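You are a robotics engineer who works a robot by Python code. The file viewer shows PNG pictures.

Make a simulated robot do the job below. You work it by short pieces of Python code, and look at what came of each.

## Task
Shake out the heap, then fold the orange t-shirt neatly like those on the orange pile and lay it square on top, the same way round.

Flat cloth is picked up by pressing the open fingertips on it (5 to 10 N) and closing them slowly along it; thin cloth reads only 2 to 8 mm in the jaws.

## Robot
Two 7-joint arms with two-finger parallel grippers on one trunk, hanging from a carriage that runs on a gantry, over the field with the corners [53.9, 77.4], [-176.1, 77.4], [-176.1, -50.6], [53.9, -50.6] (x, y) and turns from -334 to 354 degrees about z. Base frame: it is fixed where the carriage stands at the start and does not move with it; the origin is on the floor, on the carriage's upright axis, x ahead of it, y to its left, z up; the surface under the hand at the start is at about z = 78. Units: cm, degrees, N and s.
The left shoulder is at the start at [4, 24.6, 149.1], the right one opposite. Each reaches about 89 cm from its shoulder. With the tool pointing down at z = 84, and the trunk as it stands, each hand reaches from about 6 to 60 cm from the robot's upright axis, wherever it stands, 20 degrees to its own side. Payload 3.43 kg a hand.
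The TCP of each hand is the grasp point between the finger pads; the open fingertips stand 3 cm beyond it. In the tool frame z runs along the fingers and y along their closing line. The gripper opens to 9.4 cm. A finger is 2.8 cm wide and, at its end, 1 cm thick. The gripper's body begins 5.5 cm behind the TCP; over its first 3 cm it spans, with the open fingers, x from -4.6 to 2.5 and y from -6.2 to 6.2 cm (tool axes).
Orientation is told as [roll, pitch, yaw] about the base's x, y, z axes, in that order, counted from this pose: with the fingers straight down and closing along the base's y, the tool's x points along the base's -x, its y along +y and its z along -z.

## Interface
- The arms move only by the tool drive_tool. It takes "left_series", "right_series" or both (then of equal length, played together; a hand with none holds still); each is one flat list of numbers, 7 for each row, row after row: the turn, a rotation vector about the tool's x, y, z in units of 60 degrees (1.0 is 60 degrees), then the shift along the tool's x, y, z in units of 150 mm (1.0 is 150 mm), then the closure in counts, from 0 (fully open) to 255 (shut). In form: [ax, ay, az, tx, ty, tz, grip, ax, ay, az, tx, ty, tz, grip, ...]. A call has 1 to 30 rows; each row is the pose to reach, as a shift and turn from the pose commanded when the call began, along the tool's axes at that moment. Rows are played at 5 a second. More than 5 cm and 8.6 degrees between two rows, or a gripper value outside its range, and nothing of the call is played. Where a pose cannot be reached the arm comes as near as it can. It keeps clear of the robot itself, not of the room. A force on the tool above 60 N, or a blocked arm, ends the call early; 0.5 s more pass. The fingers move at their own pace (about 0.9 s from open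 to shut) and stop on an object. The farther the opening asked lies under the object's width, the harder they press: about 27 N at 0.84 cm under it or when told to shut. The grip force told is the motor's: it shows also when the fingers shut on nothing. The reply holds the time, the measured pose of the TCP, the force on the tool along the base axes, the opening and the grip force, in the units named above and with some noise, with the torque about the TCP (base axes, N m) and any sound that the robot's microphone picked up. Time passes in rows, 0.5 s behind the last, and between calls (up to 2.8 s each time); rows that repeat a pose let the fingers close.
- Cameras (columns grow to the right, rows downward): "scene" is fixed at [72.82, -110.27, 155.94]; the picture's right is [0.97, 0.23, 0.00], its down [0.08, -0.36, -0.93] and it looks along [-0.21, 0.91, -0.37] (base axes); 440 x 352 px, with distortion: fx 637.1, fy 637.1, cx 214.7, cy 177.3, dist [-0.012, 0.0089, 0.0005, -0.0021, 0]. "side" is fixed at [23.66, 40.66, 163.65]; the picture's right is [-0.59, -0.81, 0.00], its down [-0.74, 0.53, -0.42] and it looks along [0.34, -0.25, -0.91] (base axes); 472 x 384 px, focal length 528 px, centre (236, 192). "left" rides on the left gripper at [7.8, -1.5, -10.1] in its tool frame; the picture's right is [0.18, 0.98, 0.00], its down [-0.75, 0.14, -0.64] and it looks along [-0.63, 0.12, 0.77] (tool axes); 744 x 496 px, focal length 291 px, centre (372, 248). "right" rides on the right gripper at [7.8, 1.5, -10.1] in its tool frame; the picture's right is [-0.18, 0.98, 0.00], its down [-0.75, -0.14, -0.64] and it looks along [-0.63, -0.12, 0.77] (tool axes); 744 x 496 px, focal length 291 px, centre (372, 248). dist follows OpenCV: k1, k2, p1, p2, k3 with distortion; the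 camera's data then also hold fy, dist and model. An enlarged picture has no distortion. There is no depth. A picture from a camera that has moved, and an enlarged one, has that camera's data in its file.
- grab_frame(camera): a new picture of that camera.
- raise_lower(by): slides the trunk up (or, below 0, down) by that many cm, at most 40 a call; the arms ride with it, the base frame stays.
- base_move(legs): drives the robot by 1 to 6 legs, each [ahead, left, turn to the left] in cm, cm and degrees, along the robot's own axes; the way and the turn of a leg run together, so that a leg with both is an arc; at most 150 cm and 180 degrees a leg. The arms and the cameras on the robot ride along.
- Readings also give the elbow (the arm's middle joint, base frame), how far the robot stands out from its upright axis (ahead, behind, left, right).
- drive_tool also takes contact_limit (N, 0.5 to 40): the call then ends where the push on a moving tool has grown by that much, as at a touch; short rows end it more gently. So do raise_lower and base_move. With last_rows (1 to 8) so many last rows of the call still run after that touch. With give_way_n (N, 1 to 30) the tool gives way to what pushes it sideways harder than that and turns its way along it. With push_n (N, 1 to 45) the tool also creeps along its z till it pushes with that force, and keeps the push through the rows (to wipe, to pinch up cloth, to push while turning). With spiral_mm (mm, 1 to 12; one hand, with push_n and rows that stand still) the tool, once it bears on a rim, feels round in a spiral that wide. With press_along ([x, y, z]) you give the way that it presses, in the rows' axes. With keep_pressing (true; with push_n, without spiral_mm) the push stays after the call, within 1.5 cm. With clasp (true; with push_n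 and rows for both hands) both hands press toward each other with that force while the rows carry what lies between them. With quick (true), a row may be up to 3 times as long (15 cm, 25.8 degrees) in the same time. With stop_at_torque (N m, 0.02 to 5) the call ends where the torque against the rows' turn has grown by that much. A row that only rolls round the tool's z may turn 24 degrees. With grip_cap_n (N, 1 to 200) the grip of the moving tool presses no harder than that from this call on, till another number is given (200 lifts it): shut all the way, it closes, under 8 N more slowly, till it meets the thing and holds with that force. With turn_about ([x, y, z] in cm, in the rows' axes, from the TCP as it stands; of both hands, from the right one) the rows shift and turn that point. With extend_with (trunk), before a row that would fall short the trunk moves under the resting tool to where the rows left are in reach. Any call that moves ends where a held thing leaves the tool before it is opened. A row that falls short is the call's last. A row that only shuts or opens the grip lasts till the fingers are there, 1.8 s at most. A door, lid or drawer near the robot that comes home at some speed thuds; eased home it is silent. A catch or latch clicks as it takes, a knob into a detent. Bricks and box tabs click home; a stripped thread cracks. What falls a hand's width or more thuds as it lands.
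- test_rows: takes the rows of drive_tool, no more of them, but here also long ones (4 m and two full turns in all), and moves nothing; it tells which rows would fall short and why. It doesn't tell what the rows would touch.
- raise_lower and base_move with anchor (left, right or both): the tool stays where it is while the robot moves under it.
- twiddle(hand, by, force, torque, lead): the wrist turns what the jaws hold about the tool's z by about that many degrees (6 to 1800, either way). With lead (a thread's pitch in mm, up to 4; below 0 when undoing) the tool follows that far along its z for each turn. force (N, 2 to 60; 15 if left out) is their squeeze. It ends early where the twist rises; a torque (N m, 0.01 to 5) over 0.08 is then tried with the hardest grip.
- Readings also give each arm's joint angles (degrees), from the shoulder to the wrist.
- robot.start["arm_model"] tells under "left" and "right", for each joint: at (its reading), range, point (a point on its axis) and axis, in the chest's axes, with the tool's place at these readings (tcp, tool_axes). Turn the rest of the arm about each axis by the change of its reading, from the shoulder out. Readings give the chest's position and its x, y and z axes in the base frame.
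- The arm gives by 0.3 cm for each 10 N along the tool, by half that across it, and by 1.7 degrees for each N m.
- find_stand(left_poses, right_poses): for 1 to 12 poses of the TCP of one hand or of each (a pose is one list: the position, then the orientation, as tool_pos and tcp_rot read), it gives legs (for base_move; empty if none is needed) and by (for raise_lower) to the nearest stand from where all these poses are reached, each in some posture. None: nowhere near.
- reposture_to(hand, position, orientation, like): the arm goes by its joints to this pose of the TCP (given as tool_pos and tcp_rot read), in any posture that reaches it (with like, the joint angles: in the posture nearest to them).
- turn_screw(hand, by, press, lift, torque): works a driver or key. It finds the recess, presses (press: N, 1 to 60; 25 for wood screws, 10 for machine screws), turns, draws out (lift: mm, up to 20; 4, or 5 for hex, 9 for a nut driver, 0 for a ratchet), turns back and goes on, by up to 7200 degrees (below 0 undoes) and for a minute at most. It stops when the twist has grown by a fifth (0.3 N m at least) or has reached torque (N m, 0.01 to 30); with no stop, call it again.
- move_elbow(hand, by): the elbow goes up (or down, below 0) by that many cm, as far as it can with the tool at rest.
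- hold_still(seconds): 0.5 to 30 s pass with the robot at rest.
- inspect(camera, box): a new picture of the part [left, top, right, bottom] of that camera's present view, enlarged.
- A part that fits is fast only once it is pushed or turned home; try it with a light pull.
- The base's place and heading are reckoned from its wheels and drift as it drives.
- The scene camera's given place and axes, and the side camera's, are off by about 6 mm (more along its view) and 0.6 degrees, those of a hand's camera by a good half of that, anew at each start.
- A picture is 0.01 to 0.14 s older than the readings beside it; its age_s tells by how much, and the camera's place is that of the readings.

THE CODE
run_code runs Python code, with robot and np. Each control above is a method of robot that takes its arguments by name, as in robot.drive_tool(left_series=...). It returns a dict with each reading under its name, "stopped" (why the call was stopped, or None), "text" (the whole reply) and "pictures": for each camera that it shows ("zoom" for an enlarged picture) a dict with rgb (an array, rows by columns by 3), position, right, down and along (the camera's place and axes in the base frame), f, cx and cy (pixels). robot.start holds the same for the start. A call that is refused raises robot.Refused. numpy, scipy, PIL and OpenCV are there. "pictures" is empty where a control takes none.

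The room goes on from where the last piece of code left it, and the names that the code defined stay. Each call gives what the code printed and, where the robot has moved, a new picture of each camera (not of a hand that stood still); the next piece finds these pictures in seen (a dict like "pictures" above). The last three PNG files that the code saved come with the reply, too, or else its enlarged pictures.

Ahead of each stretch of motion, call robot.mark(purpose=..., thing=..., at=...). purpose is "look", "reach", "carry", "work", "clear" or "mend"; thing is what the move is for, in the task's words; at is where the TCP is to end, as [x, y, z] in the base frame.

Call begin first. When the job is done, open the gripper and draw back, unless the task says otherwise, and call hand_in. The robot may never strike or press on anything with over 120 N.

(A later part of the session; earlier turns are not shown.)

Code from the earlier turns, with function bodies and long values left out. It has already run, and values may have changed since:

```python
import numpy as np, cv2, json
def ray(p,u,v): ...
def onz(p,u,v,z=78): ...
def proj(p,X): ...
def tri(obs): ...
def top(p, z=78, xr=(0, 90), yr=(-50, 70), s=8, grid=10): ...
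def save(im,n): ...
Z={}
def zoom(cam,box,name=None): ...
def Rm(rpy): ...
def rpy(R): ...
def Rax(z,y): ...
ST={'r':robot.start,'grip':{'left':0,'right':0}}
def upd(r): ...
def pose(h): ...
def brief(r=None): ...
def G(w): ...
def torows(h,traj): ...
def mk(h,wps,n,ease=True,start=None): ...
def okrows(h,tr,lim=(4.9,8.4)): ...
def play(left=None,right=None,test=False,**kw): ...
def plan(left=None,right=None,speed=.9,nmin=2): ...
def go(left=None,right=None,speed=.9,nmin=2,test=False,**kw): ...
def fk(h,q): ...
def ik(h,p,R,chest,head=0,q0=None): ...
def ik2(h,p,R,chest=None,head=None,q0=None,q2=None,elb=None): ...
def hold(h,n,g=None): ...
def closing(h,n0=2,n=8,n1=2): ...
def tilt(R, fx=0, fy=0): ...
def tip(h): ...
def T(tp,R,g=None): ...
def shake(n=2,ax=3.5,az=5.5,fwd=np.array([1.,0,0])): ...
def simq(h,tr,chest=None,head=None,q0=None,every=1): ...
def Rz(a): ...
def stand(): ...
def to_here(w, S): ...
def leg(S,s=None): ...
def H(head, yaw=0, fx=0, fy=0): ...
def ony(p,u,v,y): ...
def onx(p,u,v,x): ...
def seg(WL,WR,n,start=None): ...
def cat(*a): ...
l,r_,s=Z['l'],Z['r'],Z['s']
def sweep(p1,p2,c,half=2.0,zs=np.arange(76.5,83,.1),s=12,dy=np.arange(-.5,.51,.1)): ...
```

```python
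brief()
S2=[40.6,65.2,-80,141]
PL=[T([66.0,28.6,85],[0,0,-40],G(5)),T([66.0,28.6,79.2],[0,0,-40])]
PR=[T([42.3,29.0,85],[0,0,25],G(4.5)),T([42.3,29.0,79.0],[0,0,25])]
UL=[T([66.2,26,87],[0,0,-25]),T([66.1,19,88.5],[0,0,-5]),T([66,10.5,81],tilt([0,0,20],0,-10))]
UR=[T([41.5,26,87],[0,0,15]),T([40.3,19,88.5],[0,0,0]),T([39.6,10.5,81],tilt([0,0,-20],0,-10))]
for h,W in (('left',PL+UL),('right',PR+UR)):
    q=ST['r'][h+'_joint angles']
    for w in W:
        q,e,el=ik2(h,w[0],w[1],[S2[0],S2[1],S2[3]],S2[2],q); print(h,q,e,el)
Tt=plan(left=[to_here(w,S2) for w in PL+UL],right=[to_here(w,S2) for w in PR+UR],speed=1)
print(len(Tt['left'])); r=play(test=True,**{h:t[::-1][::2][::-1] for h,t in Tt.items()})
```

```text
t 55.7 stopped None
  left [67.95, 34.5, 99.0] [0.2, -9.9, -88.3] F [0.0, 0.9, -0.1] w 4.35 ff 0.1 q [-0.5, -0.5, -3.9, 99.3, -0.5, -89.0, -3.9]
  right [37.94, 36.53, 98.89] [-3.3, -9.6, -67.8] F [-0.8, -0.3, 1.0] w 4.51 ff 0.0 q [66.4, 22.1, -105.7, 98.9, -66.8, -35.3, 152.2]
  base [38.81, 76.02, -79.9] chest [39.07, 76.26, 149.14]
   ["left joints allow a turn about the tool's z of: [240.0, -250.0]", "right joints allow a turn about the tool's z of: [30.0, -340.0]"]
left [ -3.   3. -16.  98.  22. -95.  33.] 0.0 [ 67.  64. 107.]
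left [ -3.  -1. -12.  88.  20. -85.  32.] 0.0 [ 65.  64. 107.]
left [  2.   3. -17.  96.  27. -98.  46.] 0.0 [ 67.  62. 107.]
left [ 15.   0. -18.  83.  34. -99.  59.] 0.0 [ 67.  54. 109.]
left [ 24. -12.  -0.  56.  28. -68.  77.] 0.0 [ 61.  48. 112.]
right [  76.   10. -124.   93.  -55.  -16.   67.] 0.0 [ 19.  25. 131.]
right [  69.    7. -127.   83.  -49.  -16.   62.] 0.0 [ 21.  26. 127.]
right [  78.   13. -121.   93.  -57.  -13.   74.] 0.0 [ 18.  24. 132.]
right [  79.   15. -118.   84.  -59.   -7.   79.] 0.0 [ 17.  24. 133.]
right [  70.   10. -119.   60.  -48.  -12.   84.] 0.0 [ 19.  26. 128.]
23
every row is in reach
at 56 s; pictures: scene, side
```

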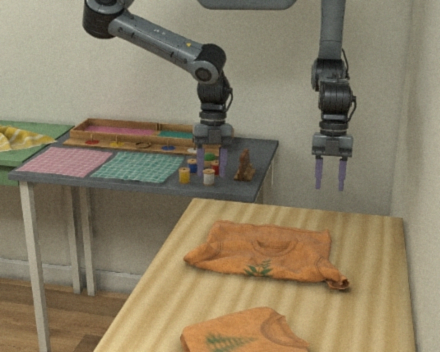

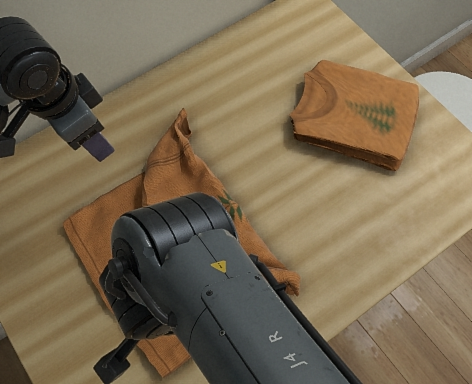

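```python
robot.mark(purpose='reach',thing='shoulders of the orange t-shirt',at=[42.3,29,82])
r=upd(robot.base_move(legs=[[11,0,0]]))
r=upd(robot.raise_lower(by=-8)); brief()
t=go(left=[T([66.0,28.6,84],[0,0,-40],G(5))],right=[T([42.3,29.0,83],[0,0,25],G(4.5))],test=True)
if 'short' not in t['text']:
    r=go(left=[T([66.0,28.6,84],[0,0,-40],G(5))],right=[T([42.3,29.0,83],[0,0,25],G(4.5))]); brief()
```

```text
t 58.7 stopped None
  left [70.0, 23.82, 91.02] [0.2, -9.9, -88.1] F [-0.7, 0.4, 0.1] w 4.35 ff 0.1 q [-0.5, -0.5, -3.8, 99.3, -1.1, -88.9, -3.5]
  right [39.99, 25.72, 90.97] [-3.3, -9.6, -67.6] F [-0.5, -0.6, 0.9] w 4.51 ff 0.0 q [66.4, 22.2, -105.6, 98.9, -66.8, -35.3, 152.1]
  base [41.06, 65.53, -79.9] chest [40.99, 65.5, 141.19]
every row is in reach
t 62.1 stopped None
  left [66.03, 28.64, 86.98] [0.1, 0.0, -39.8] F [0.3, 0.3, 0.5] w 4.93 ff 0.1 q [-2.2, 2.0, -16.1, 95.7, 23.5, -93.3, 32.6]
  right [42.29, 29.04, 85.95] [-0.1, -0.2, 25.3] F [-1.2, -0.6, 1.0] w 4.51 ff 0.1 q [73.5, 10.2, -124.5, 90.0, -52.3, -16.2, 64.3]
  base [41.06, 65.54, -79.9] chest [40.99, 65.51, 141.17]
   ["left joints allow a turn about the tool's z of: [280.0, -180.0]", "right joints allow a turn about the tool's z of: [130.0, -250.0]"]
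at 62 s; pictures: scene, right, left, side
```

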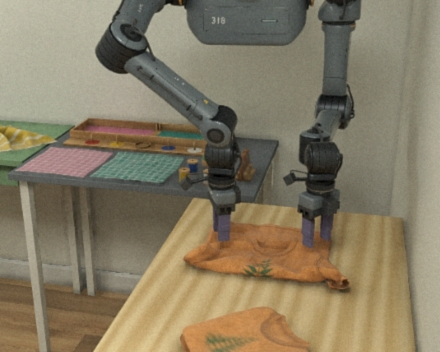

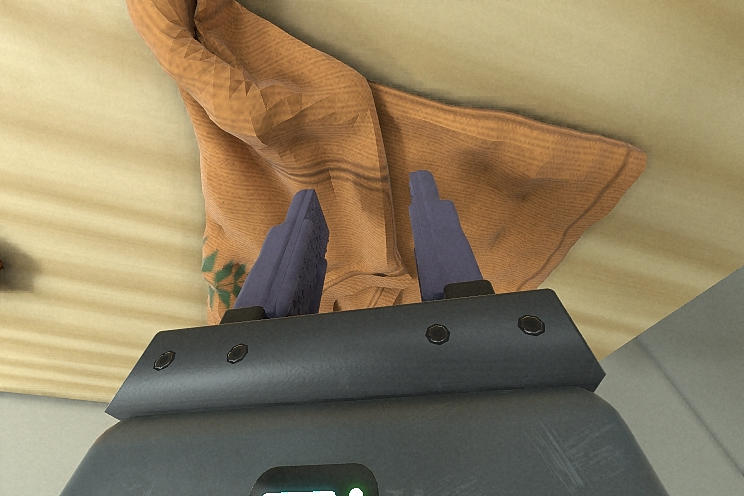

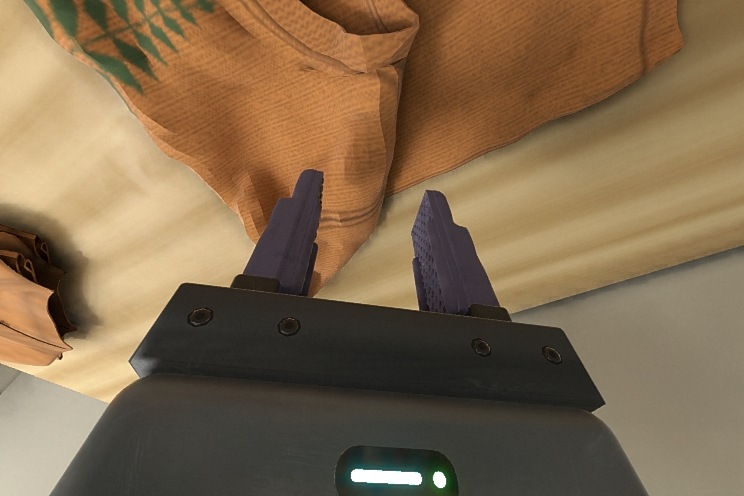

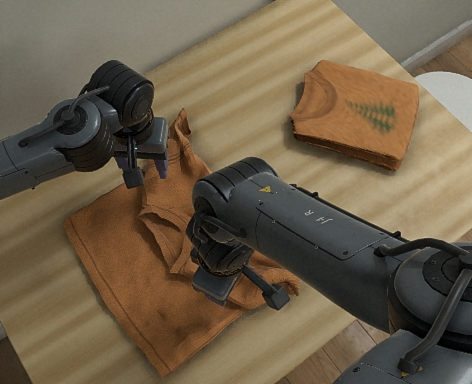

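```python
def foot(p,c,yaw,w,z,im=None,col=(0,255,0)):
    im=p['rgb'].copy() if im is None else im
    M=Rz(yaw)
    for sg in (1,-1):
        P=[np.array([c[0],c[1],z])+M@np.array([a,sg*b,0]) for a,b in ((-1.4,w/2),(1.4,w/2),(1.4,w/2+1),(-1.4,w/2+1))]
        cv2.polylines(im,[proj(p,np.array(P)).round().astype(np.int32)],True,col,1)
    return im
a=foot(seen['right'],(42.3,29),25,4.5,80.1); b=foot(seen['left'],(66,28.6),-40,5,80.8)
save(np.hstack([cv2.resize(a[60:300,220:520],None,fx=2,fy=2),cv2.resize(b[60:300,220:520],None,fx=2,fy=2)]),'a.png')
Z['pl']=zoom('left',[0,215,130,375],'b.png')
print(onz(seen['right'],388,182,80.1),onz(seen['left'],385,205,80.5))
```

```text
[42.30848776 30.0289354  80.1       ] [68.44157569 28.31766573 80.5       ]
at 62 s; pictures: a.png, b.png
```

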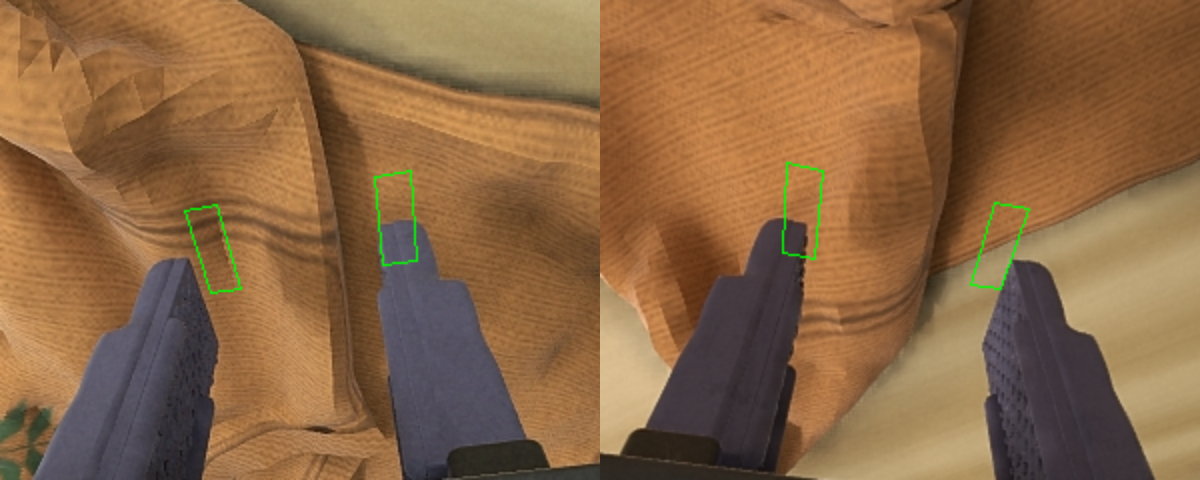

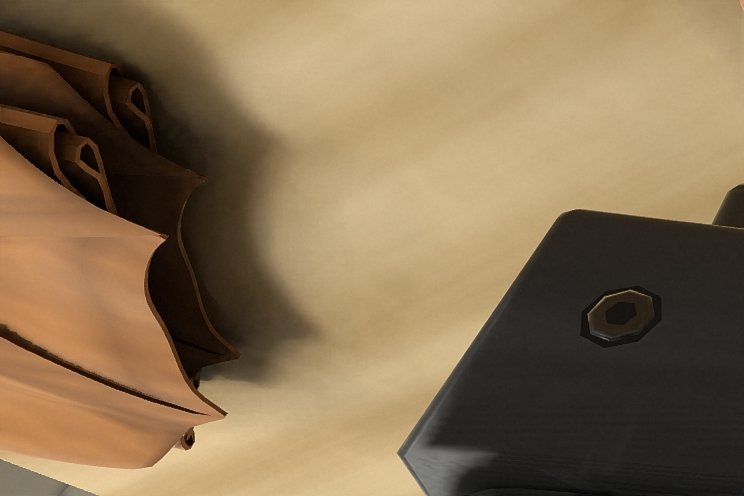

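```python
A=seg([T([66.7,27.8,81.5],[0,0,-40]),T([66.7,27.8,79.15],[0,0,-40])],[T([42.3,28.8,81],[0,0,25]),T([42.3,28.8,79.0],[0,0,25])],6)
B={h:[(A[h][-1][0],A[h][-1][1],g) for g in np.linspace(A[h][-1][2],255,5)[1:].tolist()+[255]] for h in A}
robot.mark(purpose='reach',thing='pinch the shoulders of the orange t-shirt',at=[42.3,28.8,82])
r=play(**cat(A,B)); brief()
```

```text
t 84.0 stopped None
  left [66.67, 27.76, 82.16] [0.0, 0.1, -40.3] F [-0.8, 0.0, 2.2] w 0.32 ff 4.3 q [-0.6, -1.8, -11.4, 85.6, 21.1, -85.0, 29.8]
  right [42.29, 28.81, 81.97] [0.1, 0.3, 24.8] F [-0.9, 0.1, 1.5] w 0.29 ff 4.6 q [68.8, 8.0, -125.9, 82.1, -49.3, -16.0, 60.6]
  base [41.06, 65.54, -79.9] chest [40.99, 65.51, 141.17]
   ["left joints allow a turn about the tool's z of: [360.0, -80.0]", "right joints allow a turn about the tool's z of: [300.0, -240.0]"]
at 84 s; pictures: scene, right, left, side
```

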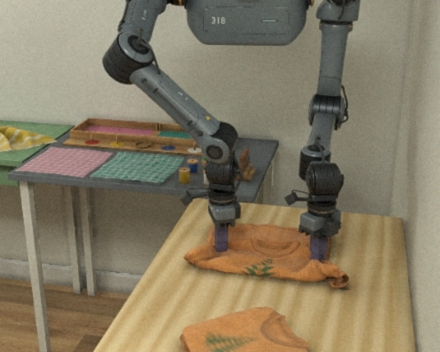

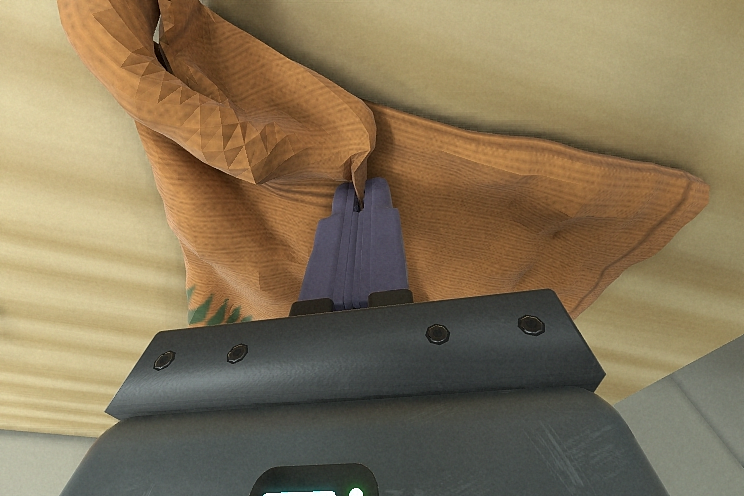

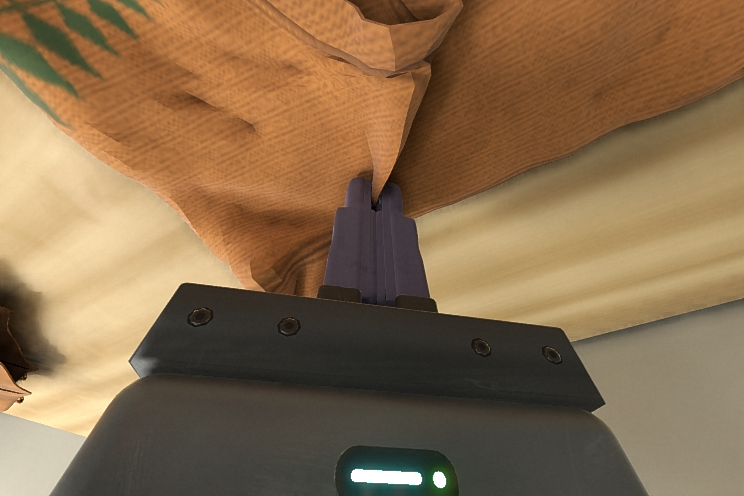

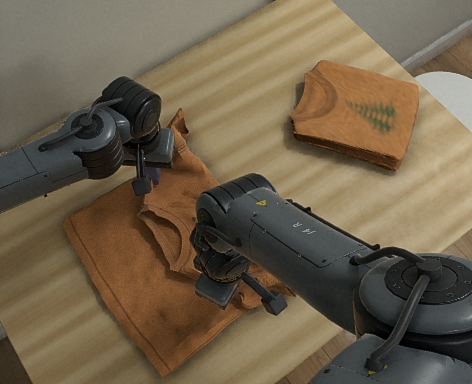

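```python
UL=[T([66.6,27,87],[0,0,-25]),T([66.3,24.5,93],[0,0,-8]),T([66,17.5,88],tilt([0,0,5],0,-4)),T([65.8,11,80.6],tilt([0,0,18],0,-10))]
UR=[T([41.5,27.5,87],[0,0,15]),T([40.3,24.5,93],[0,0,5]),T([39.9,17.5,88],tilt([0,0,-5],0,-4)),T([39.7,11,80.6],tilt([0,0,-18],0,-10))]
C=seg(UL,UR,18); print([okrows(h,C[h]) for h in C]); t=play(test=True,**C)
print(robot.grab_frame(camera='left')['left_finger_force'])
if 'short' not in t['text']:
    robot.mark(purpose='work',thing='spread the collar part of the orange t-shirt flat',at=[39.7,11.5,83.5])
    r=play(**C); brief()
```

```text
[True, True]
every row is in reach
Traceback (most recent call last):
  File "code43", line 5, in <module>
    print(robot.grab_frame(camera='left')['left_finger_force'])
          ~~~~~~~~~~~~~~~~~~~~~~~~~~~~~~~^^^^^^^^^^^^^^^^^^^^^
KeyError: 'left_finger_force'
at 84 s; pictures: scene, side
```

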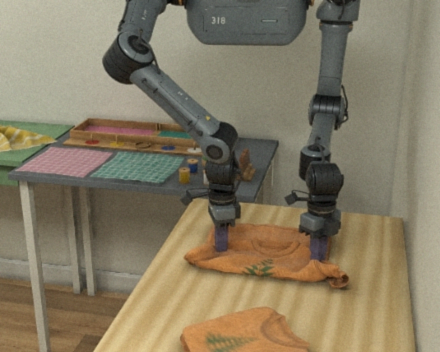

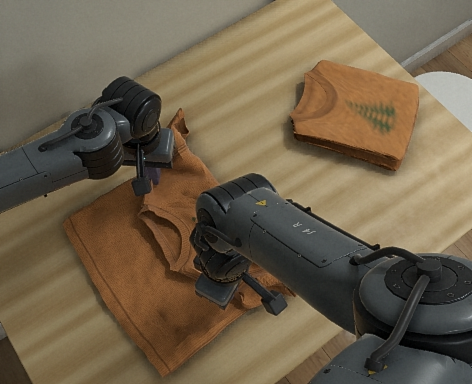

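```python
robot.mark(purpose='work',thing='spread the collar part of the orange t-shirt flat',at=[39.7,11.5,83.5])
r=play(**C); brief()
```

```text
t 88.1 stopped None
  left [65.8, 11.57, 83.6] [-9.7, 3.2, 17.8] F [-0.8, 0.2, 0.7] w 0.32 ff 2.8 q [23.8, -13.5, 0.4, 55.4, 29.6, -66.6, 73.4]
  right [39.68, 11.51, 83.56] [-9.4, -3.2, -17.8] F [-0.2, 0.3, 2.4] w 0.29 ff 4.4 q [68.9, 10.5, -118.4, 60.6, -47.8, -12.5, 81.8]
  base [41.06, 65.54, -79.9] chest [40.99, 65.52, 141.1]
   ["left joints allow a turn about the tool's z of: [360.0, 0.0]", "right joints allow a turn about the tool's z of: [240.0, -270.0]"]
at 88 s; pictures: scene, right, left, side
```

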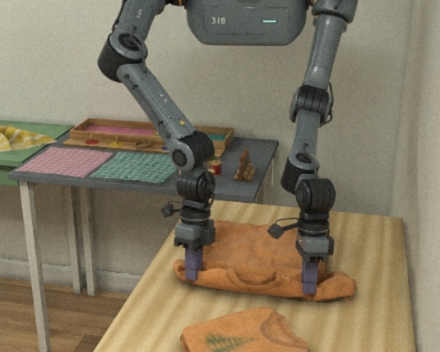

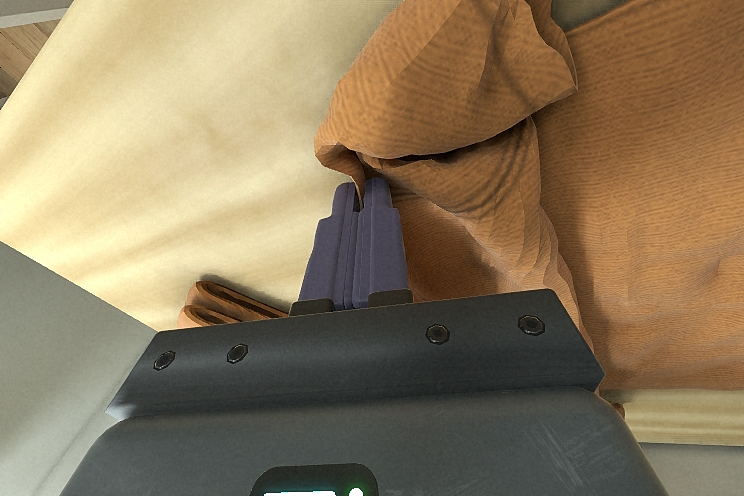

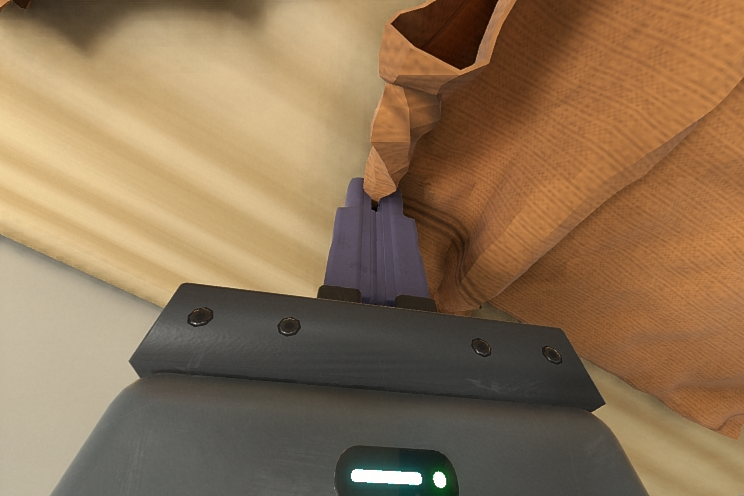

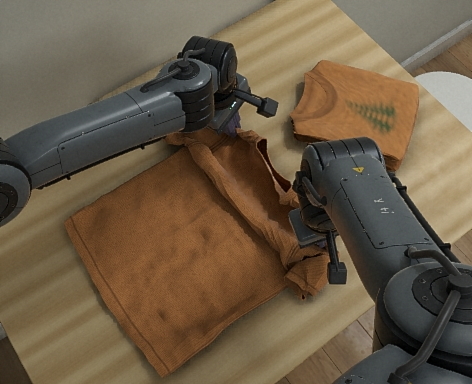

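```python
Z['a']=zoom('side',[50,70,380,384]); Z['b']=zoom('scene',[165,210,365,330],'b.png')
save(top(Z['a'],z=79,xr=(25,85),yr=(-5,55),s=14,grid=5),'a.png'); Z['c']=zoom('side',[160,100,340,310],'c.png')
```

```text
at 91 s; pictures: b.png, a.png, c.png
```

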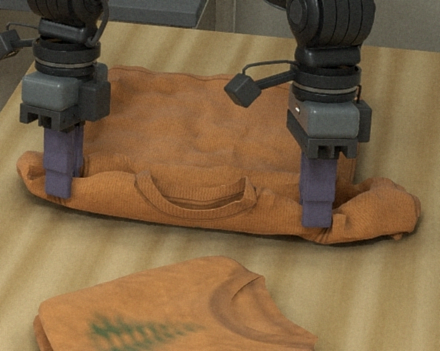

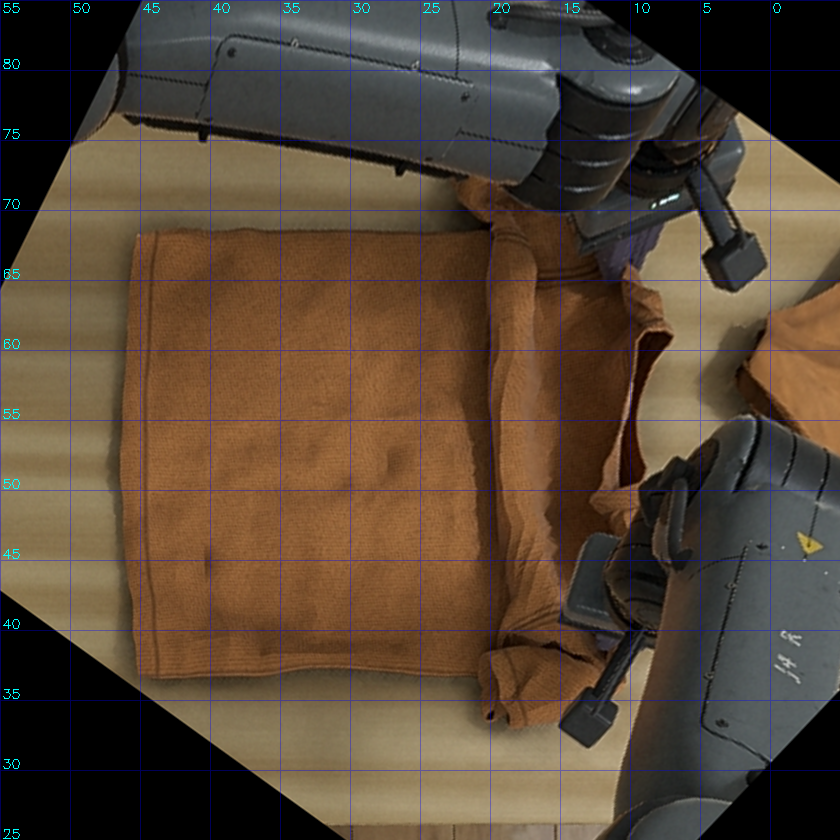

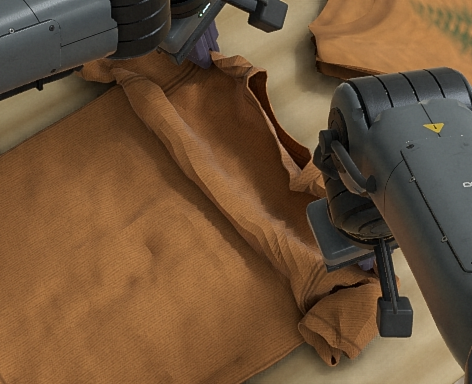

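```python
UL=[T([66,9.3,81.2],tilt([0,0,18],0,-8)),T([66.1,7.6,79.6],tilt([0,0,18],0,-5))]
UR=[T([39.5,9.3,81.2],tilt([0,0,-18],0,-8)),T([39.3,7.6,79.6],tilt([0,0,-18],0,-5))]
C=seg(UL,UR,6); print([okrows(h,C[h]) for h in C]); t=play(test=True,**C)
if 'short' not in t['text']:
    robot.mark(purpose='work',thing='draw the orange t-shirt flat',at=[39.3,7.9,82.6])
    r=play(**C); brief()
    Z['a']=zoom('side',[50,70,380,384]); Z['b']=zoom('scene',[165,210,365,330],'b.png')
    save(top(Z['a'],z=79,xr=(25,85),yr=(-5,55),s=14,grid=5),'a.png')
```

```text
[True, True]
every row is in reach
t 93.0 stopped None
  left [66.1, 7.88, 82.6] [-4.6, 1.5, 17.8] F [-1.7, 2.0, 1.0] w 0.32 ff 3.4 q [40.6, -12.0, 3.7, 27.4, 23.2, -61.2, 81.1]
  right [39.33, 7.93, 82.59] [-4.9, -1.5, -17.7] F [1.1, -0.7, 0.9] w 0.29 ff 3.5 q [66.3, 3.0, -119.1, 39.6, -49.7, 1.6, 73.0]
  base [41.06, 65.54, -79.9] chest [40.98, 65.51, 141.1]
   ["left joints allow a turn about the tool's z of: [320.0, -100.0]", "right joints allow a turn about the tool's z of: [250.0, -260.0]"]
at 93 s; pictures: scene, right, left, side, b.png, a.png
```

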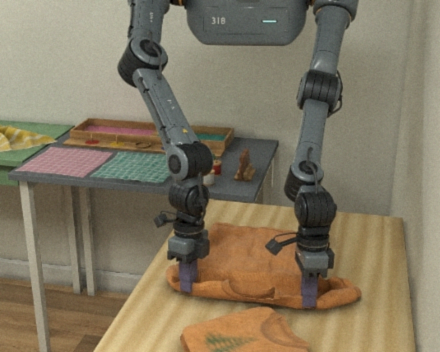

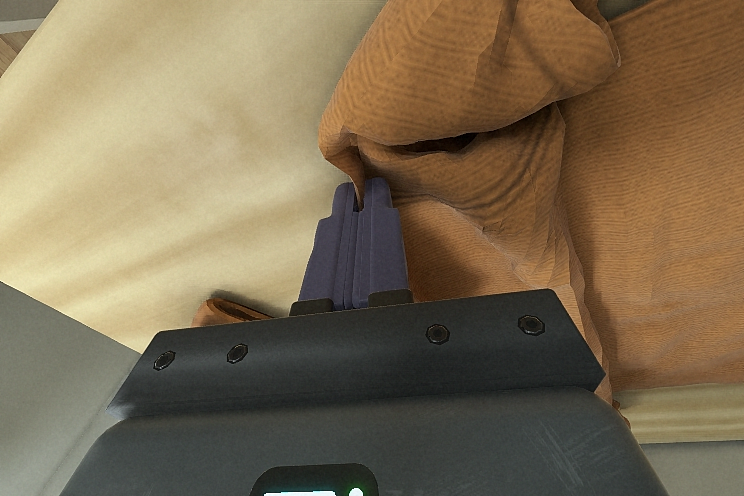

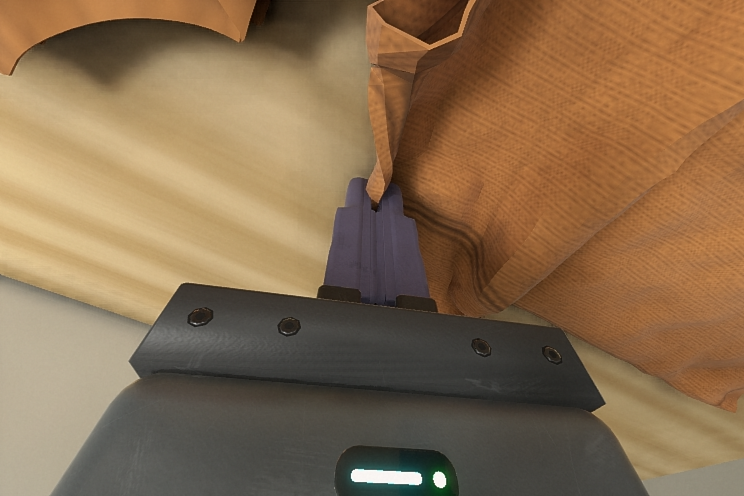

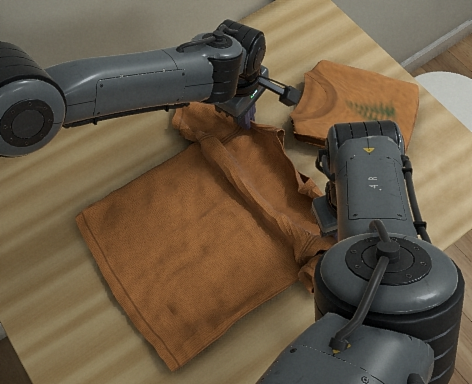

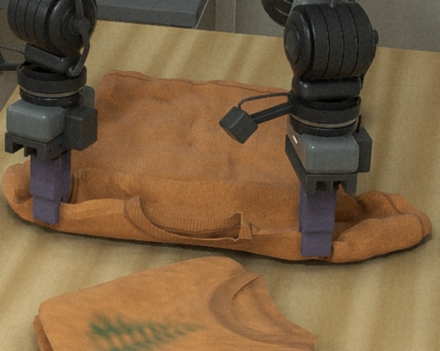

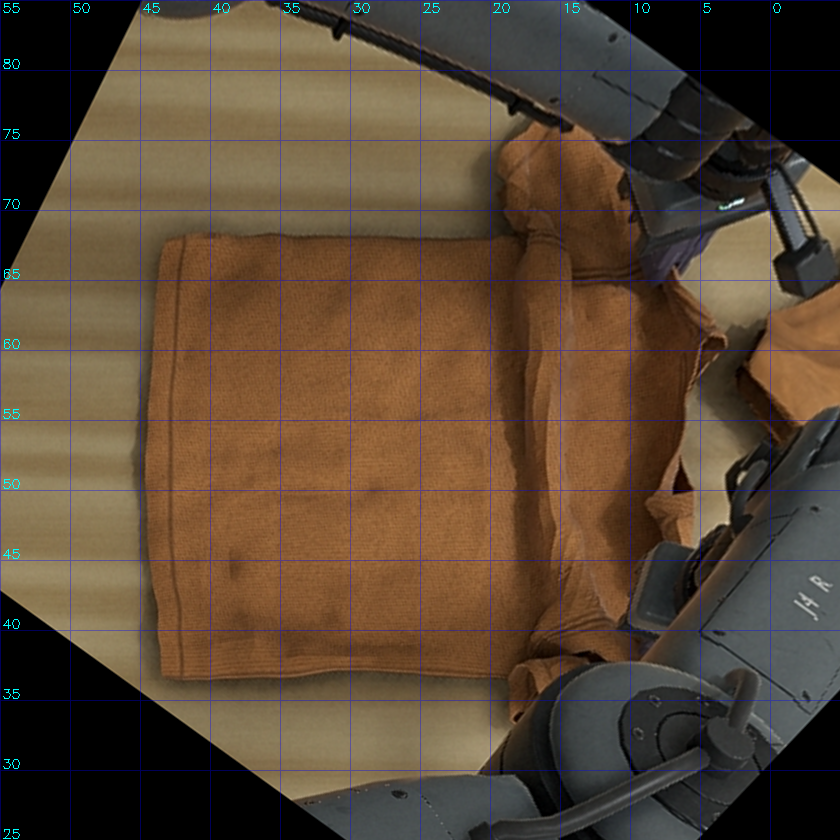

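```python
tl,tr_=tip('left'),tip('right'); Rl,Rr=pose('left')[1],pose('right')[1]
WL=[T(tl+[0,1,7],Rl,G(2.5)),T([64.5,36,92],[0,0,-60],G(4)),T([64.5,41.5,79],[0,0,-85]),T([64.5,51.5,79],[0,0,-85])]
WR=[T(tr_+[0,1,7],Rr,G(2.5)),T([40.5,36,92],[0,0,-10],G(4)),T([40.5,41.5,79],[0,0,0]),T([40.5,51.5,79],[0,0,0])]
Tt=plan(left=WL,right=WR,speed=1); print(len(Tt['left']))
r=play(test=True,**{h:t[:30] for h,t in Tt.items()})
for h in Tt:
    for q,e,el in simq(h,Tt[h])[::-1][::3][::-1]: print(h,q,e,el)
```

```text
24
every row is in reach
left [ 32. -11.  -6.  53.  35. -79.  73.] 0.0 [ 63.  45. 115.]
left [ 23.  -6. -13.  71.  32. -91.  63.] 0.0 [ 65.  49. 111.]
left [ 12.   0. -17.  90.  26. -99.  54.] 0.0 [ 67.  56. 109.]
left [   0.    4.  -18.  106.   20. -104.   43.] 0.0 [ 68.  63. 107.]
left [ -10.    7.  -18.  118.   14. -105.   31.] 0.0 [ 69.  70. 107.]
left [-19.   6. -15. 114.   8. -94.  16.] 0.0 [ 67.  75. 108.]
left [-27.   6. -13. 109.   2. -81.   7.] 0.0 [ 67.  79. 110.]
left [-40.   9. -12. 116.   3. -75.   8.] 0.0 [ 67.  85. 113.]
right [  74.   10. -116.   57.  -55.   -3.   79.] 0.0 [ 20.  25. 130.]
right [  78.   15. -115.   73.  -59.   -7.   85.] 0.0 [ 17.  24. 133.]
right [  79.   19. -114.   94.  -63.  -15.   97.] 0.0 [ 15.  24. 133.]
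right [  78.   18. -114.  109.  -67.  -21.  111.] 0.0 [ 15.  24. 133.]
right [  75.   15. -116.  113.  -67.  -25.  115.] 0.0 [ 17.  25. 131.]
right [  65.   11. -125.  100.  -55.  -31.  100.] 0.0 [ 19.  27. 125.]
right [  60.    7. -127.  101.  -54.  -36.  102.] 0.0 [ 21.  29. 123.]
right [  55.    4. -129.  103.  -57.  -43.  109.] 0.0 [ 22.  31. 120.]
at 93 s; pictures: scene, side
```

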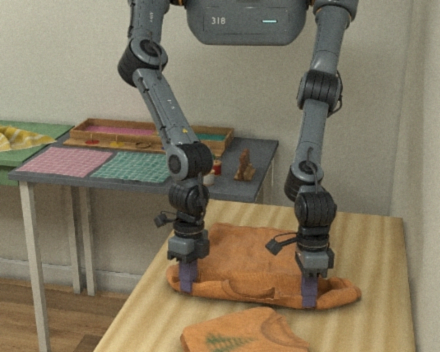

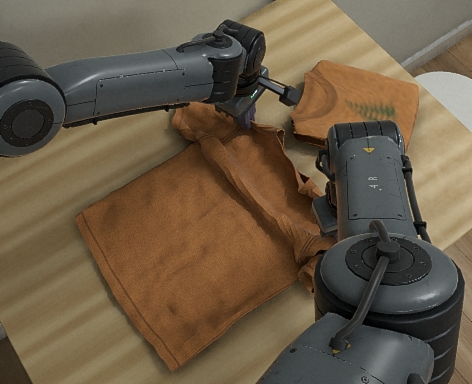

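```python
A={'left':[(pose('left')[0],Rl,G(2.5))],'right':[(pose('right')[0],Rr,G(2.5))]}
B=seg([T(tl+[0,.3,7],Rl,G(2.5)),T([65,26,94],[0,0,-35],G(3.5)),T([64.5,41,90],[0,0,-75],G(3.5))],
      [T(tr_+[0,.3,7],Rr,G(2.5)),T([40,26,94],[0,0,-25],G(3.5)),T([40.3,40.5,90],[0,0,-35],G(3.5))],18,A)
C=cat(A,B); print([okrows(h,C[h]) for h in C]); t=play(test=True,**C)
if 'short' not in t['text']:
    robot.mark(purpose='reach',thing='hem corners of the orange t-shirt',at=[40.3,40.5,82])
    r=play(**C); brief()
```

```text
[True, True]
every row is in reach
t 97.8 stopped None
  left [64.42, 40.96, 92.92] [-0.1, -0.2, -74.9] F [0.1, 0.4, 0.6] w 3.52 ff 0.0 q [-22.2, 10.6, -18.5, 123.8, 15.0, -99.5, 11.3]
  right [40.39, 40.42, 93.02] [0.2, 0.0, -35.3] F [-0.2, -0.8, 1.6] w 3.36 ff 0.1 q [71.0, 14.1, -116.1, 115.4, -69.4, -29.5, 145.7]
  base [41.06, 65.54, -79.9] chest [40.99, 65.5, 141.18]
   ["left joints allow a turn about the tool's z of: [190.0, -180.0]", "right joints allow a turn about the tool's z of: [30.0, -330.0]"]
at 98 s; pictures: scene, right, left, side
```

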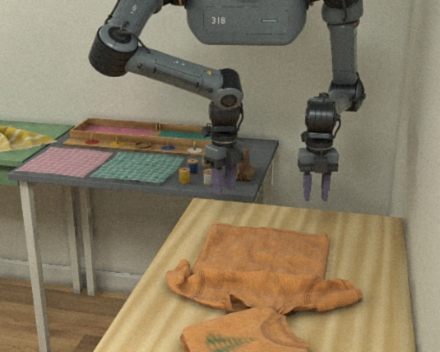

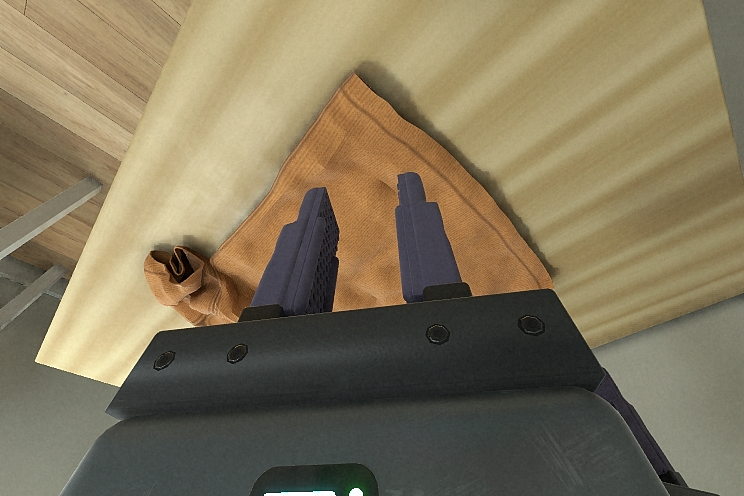

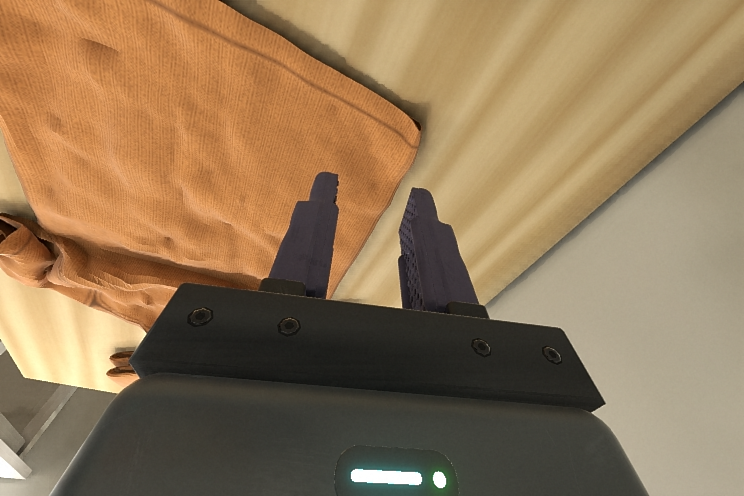

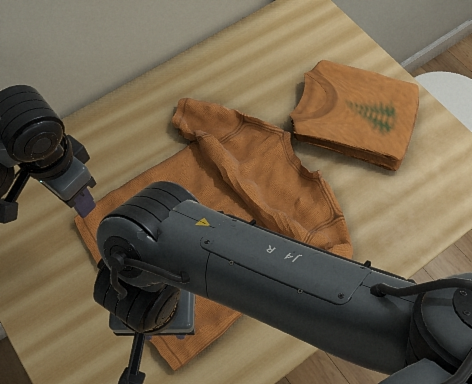

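```python
Z['a']=zoom('side',[150,80,380,270],'a.png'); Z['b']=zoom('scene',[160,215,370,330],'b.png'); Z['c']=zoom('right',[130,220,290,330],'c.png')
print(onz(seen['right'],356,73,78.6),onz(seen['left'],421,124,78.6),onz(seen['side'],76,217,78.6),onz(seen['side'],173,370,78.6))
```

```text
[36.73003704 42.53930626 78.6       ] [67.75754719 43.11422537 78.6       ] [67.90625848 43.01946327 78.6       ] [36.74771456 43.14800874 78.6       ]
at 98 s; pictures: a.png, b.png, c.png
```

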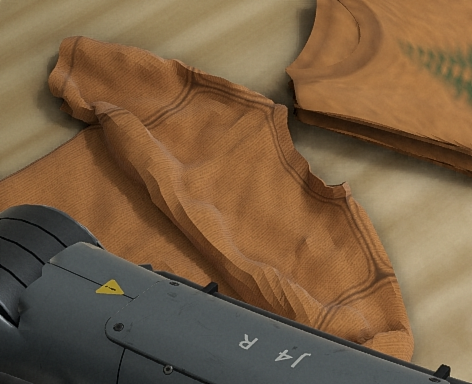

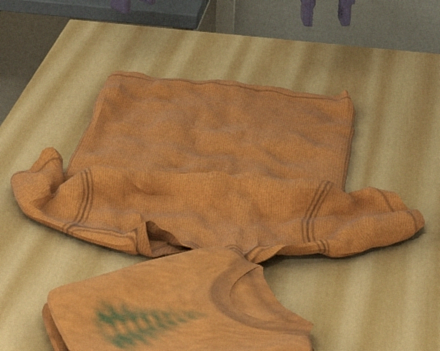

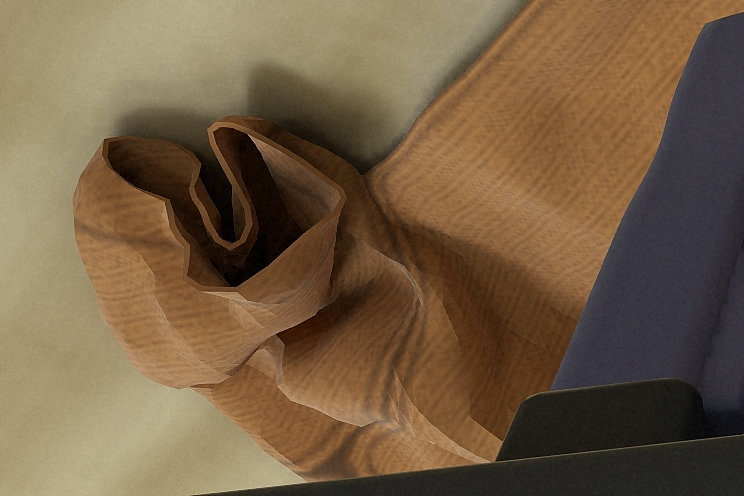

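```python
robot.mark(purpose='reach',thing='hem corners of the orange t-shirt',at=[40.3,39.8,81.5])
r=go(left=[T([64.6,40.3,78.7],[0,0,-75])],right=[T([40.2,39.7,78.7],[0,0,-35])],speed=.8); brief()
C={}
for h in ('left','right'):
    p,R=pose(h); g=ST['grip'][h]
    C[h]=[(p,R,g)]*4+mk(h,[(p+[0.5,10.5,0],R,g)],11)
t=play(test=True,**C)
if 'short' not in t['text']:
    robot.mark(purpose='work',thing='slide the orange t-shirt clear of the pile',at=[40.7,50.2,81.4])
    r=play(push_n=5,**C); brief()
```

```text
t 99.1 stopped None
  left [64.56, 40.35, 81.65] [-0.1, -0.1, -74.8] F [-0.8, 1.5, 0.1] w 3.52 ff 0.0 q [-21.5, 3.5, -13.9, 104.1, 13.4, -82.1, 5.9]
  right [40.18, 39.68, 81.65] [0.2, 0.0, -35.3] F [-1.2, -0.9, 1.0] w 3.36 ff 0.0 q [60.7, 12.6, -122.8, 96.4, -53.1, -32.3, 126.9]
  base [41.06, 65.54, -79.9] chest [40.98, 65.51, 141.15]
   ["left joints allow a turn about the tool's z of: [310.0, -110.0]", "right joints allow a turn about the tool's z of: [250.0, -310.0]"]
every row is in reach
t 102.5 stopped None
  left [65.14, 50.67, 81.23] [-0.1, -0.3, -74.8] F [1.2, -2.1, 5.2] w 3.52 ff 0.1 q [-38.7, 4.0, -10.2, 113.4, 11.8, -74.1, 4.1]
  right [40.67, 50.13, 81.26] [0.1, -0.1, -35.3] F [-1.1, -1.9, 4.8] w 3.36 ff 0.1 q [51.4, 8.1, -123.3, 101.0, -58.0, -44.5, 137.0]
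  base [41.06, 65.54, -79.9] chest [41.0, 65.47, 141.14]
   ["left joints allow a turn about the tool's z of: [330.0, -60.0]", "right joints allow a turn about the tool's z of: [240.0, -330.0]"]
at 103 s; pictures: scene, right, left, side
```

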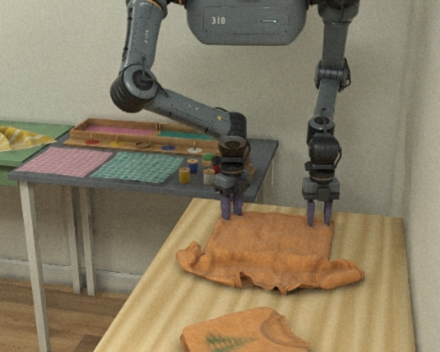

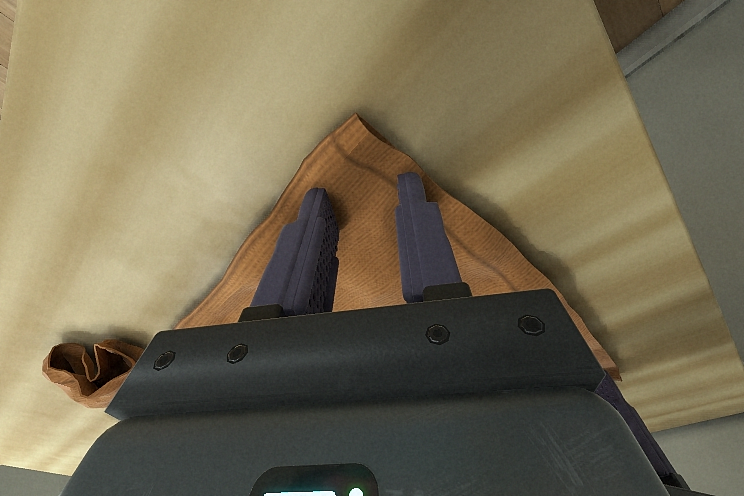

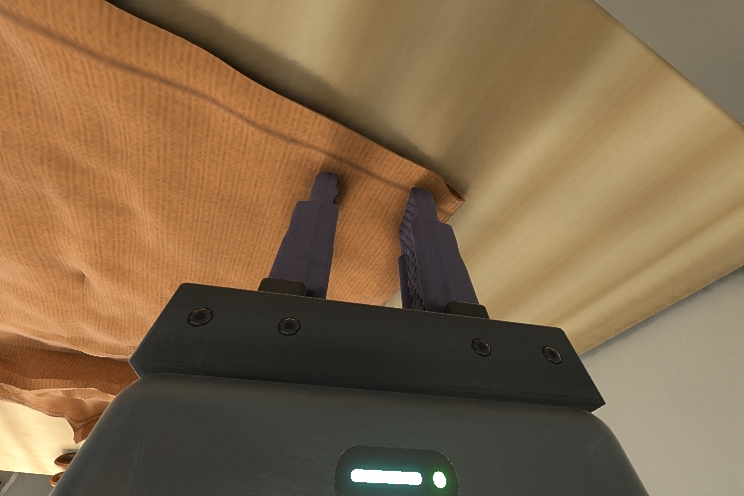

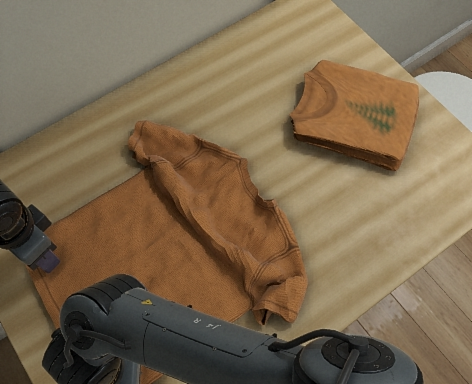

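```python
brief()
Z['a']=zoom('side',[100,105,330,345],'c.png'); Z['b']=zoom('scene',[165,205,375,305],'b.png')
Z['a2']=zoom('side',[20,105,330,384])
save(top(Z['a2'],z=79,xr=(25,82),yr=(5,60),s=14,grid=5),'a.png')
```

```text
t 102.5 stopped None
  left [65.14, 50.67, 81.23] [-0.1, -0.3, -74.8] F [1.2, -2.1, 5.2] w 3.52 ff 0.1 q [-38.7, 4.0, -10.2, 113.4, 11.8, -74.1, 4.1]
  right [40.67, 50.13, 81.26] [0.1, -0.1, -35.3] F [-1.1, -1.9, 4.8] w 3.36 ff 0.1 q [51.4, 8.1, -123.3, 101.0, -58.0, -44.5, 137.0]
  base [41.06, 65.54, -79.9] chest [41.0, 65.47, 141.14]
   ["left joints allow a turn about the tool's z of: [330.0, -60.0]", "right joints allow a turn about the tool's z of: [240.0, -330.0]"]
at 103 s; pictures: c.png, b.png, a.png
```

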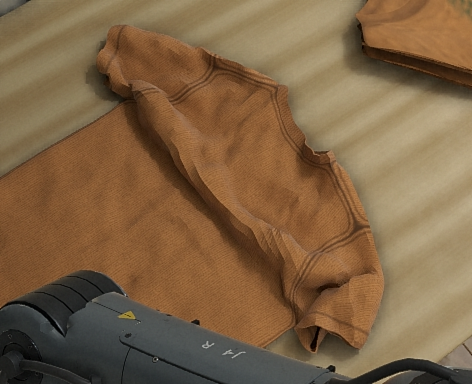

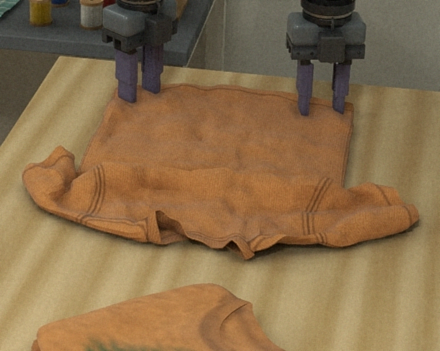

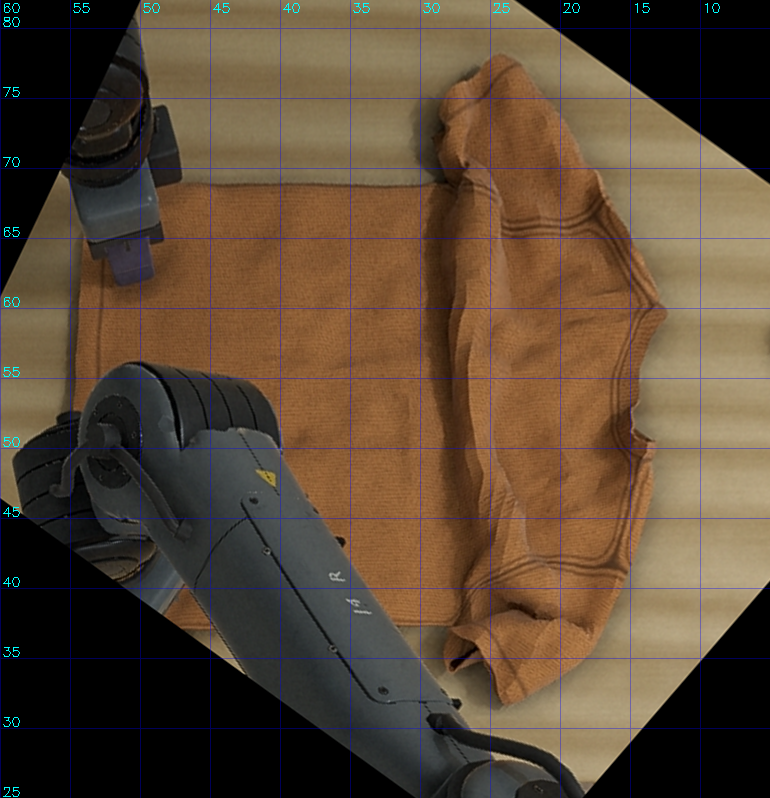

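```python
tl,tr_=tip('left'),tip('right')
WL=[T(tl+[-.5,-.3,2.5],[0,0,-75]),T([55,43,82],[0,0,-88],G(8.5)),T([53.4,41.5,78.7],[0,0,-90],G(9))]
WR=[T(tr_+[0,-.5,3],[0,0,-30]),T([43,32,88],[0,0,30],G(7)),T([53,21.5,85],[0,0,85],G(9.3)),T([54.3,20.3,78.8],[0,0,90],G(9.3))]
Tt=plan(left=WL,right=WR,speed=.95); n=len(Tt['left']); print(n)
p,R,g=Tt['right'][-1]
t=play(test=True,left=Tt['left']+[Tt['left'][-1]],right=Tt['right']+[(p+[-.5,-4,0],R,g)])
for h in Tt:
    for q,e,el in simq(h,Tt[h])[::-1][::4][::-1]: print(h,q,e,el)
if 'short' not in t['text']:
    robot.mark(purpose='reach',thing='back of the orange t-shirt, to smooth it',at=[54.3,20.3,81.8])
    r=play(**Tt); brief()
```

```text
18
every row is in reach
left [-39.   5. -12. 116.  13. -76.   5.] 0.0 [ 65.  85. 113.]
left [-35.  11. -20. 118.  16. -81.   8.] 0.0 [ 68.  83. 112.]
left [-25.  15. -32. 114.  18. -85.  13.] 0.0 [ 71.  79. 110.]
left [-18.  14. -38. 110.  18. -87.  14.] 0.0 [ 71.  75. 109.]
left [-16.  10. -38. 102.  17. -83.  13.] 0.0 [ 69.  73. 108.]
right [  56.    8. -122.  107.  -64.  -43.  137.] 0.0 [ 20.  30. 121.]
right [  71.   10. -121.  109.  -63.  -28.  101.] 0.0 [ 20.  26. 129.]
right [  80.    8. -124.   97.  -56.  -14.   59.] 0.0 [ 21.  24. 134.]
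right [  82.   -5. -130.   75.  -50.    2.   22.] 0.0 [ 29.  26. 134.]
right [  69.  -20. -144.   42.  -42.   17.   -1.] 0.0 [ 35.  32. 128.]
t 106.6 stopped None
  left [53.37, 41.7, 81.43] [0.1, 0.4, -89.9] F [-1.1, 1.3, -0.7] w 8.8 ff 0.0 q [-15.7, 10.1, -37.9, 101.5, 15.2, -83.2, 13.8]
  right [54.47, 20.47, 81.66] [0.3, -0.2, 90.5] F [-1.0, -1.8, 0.3] w 9.06 ff 0.1 q [62.0, -17.4, -124.0, 33.0, -54.7, 4.2, -20.5]
  base [41.06, 65.54, -79.9] chest [40.99, 65.51, 141.05]
   ["left joints allow a turn about the tool's z of: [340.0, -130.0]", "right joints allow a turn about the tool's z of: [280.0, -170.0]"]
at 107 s; pictures: scene, right, left, side
```

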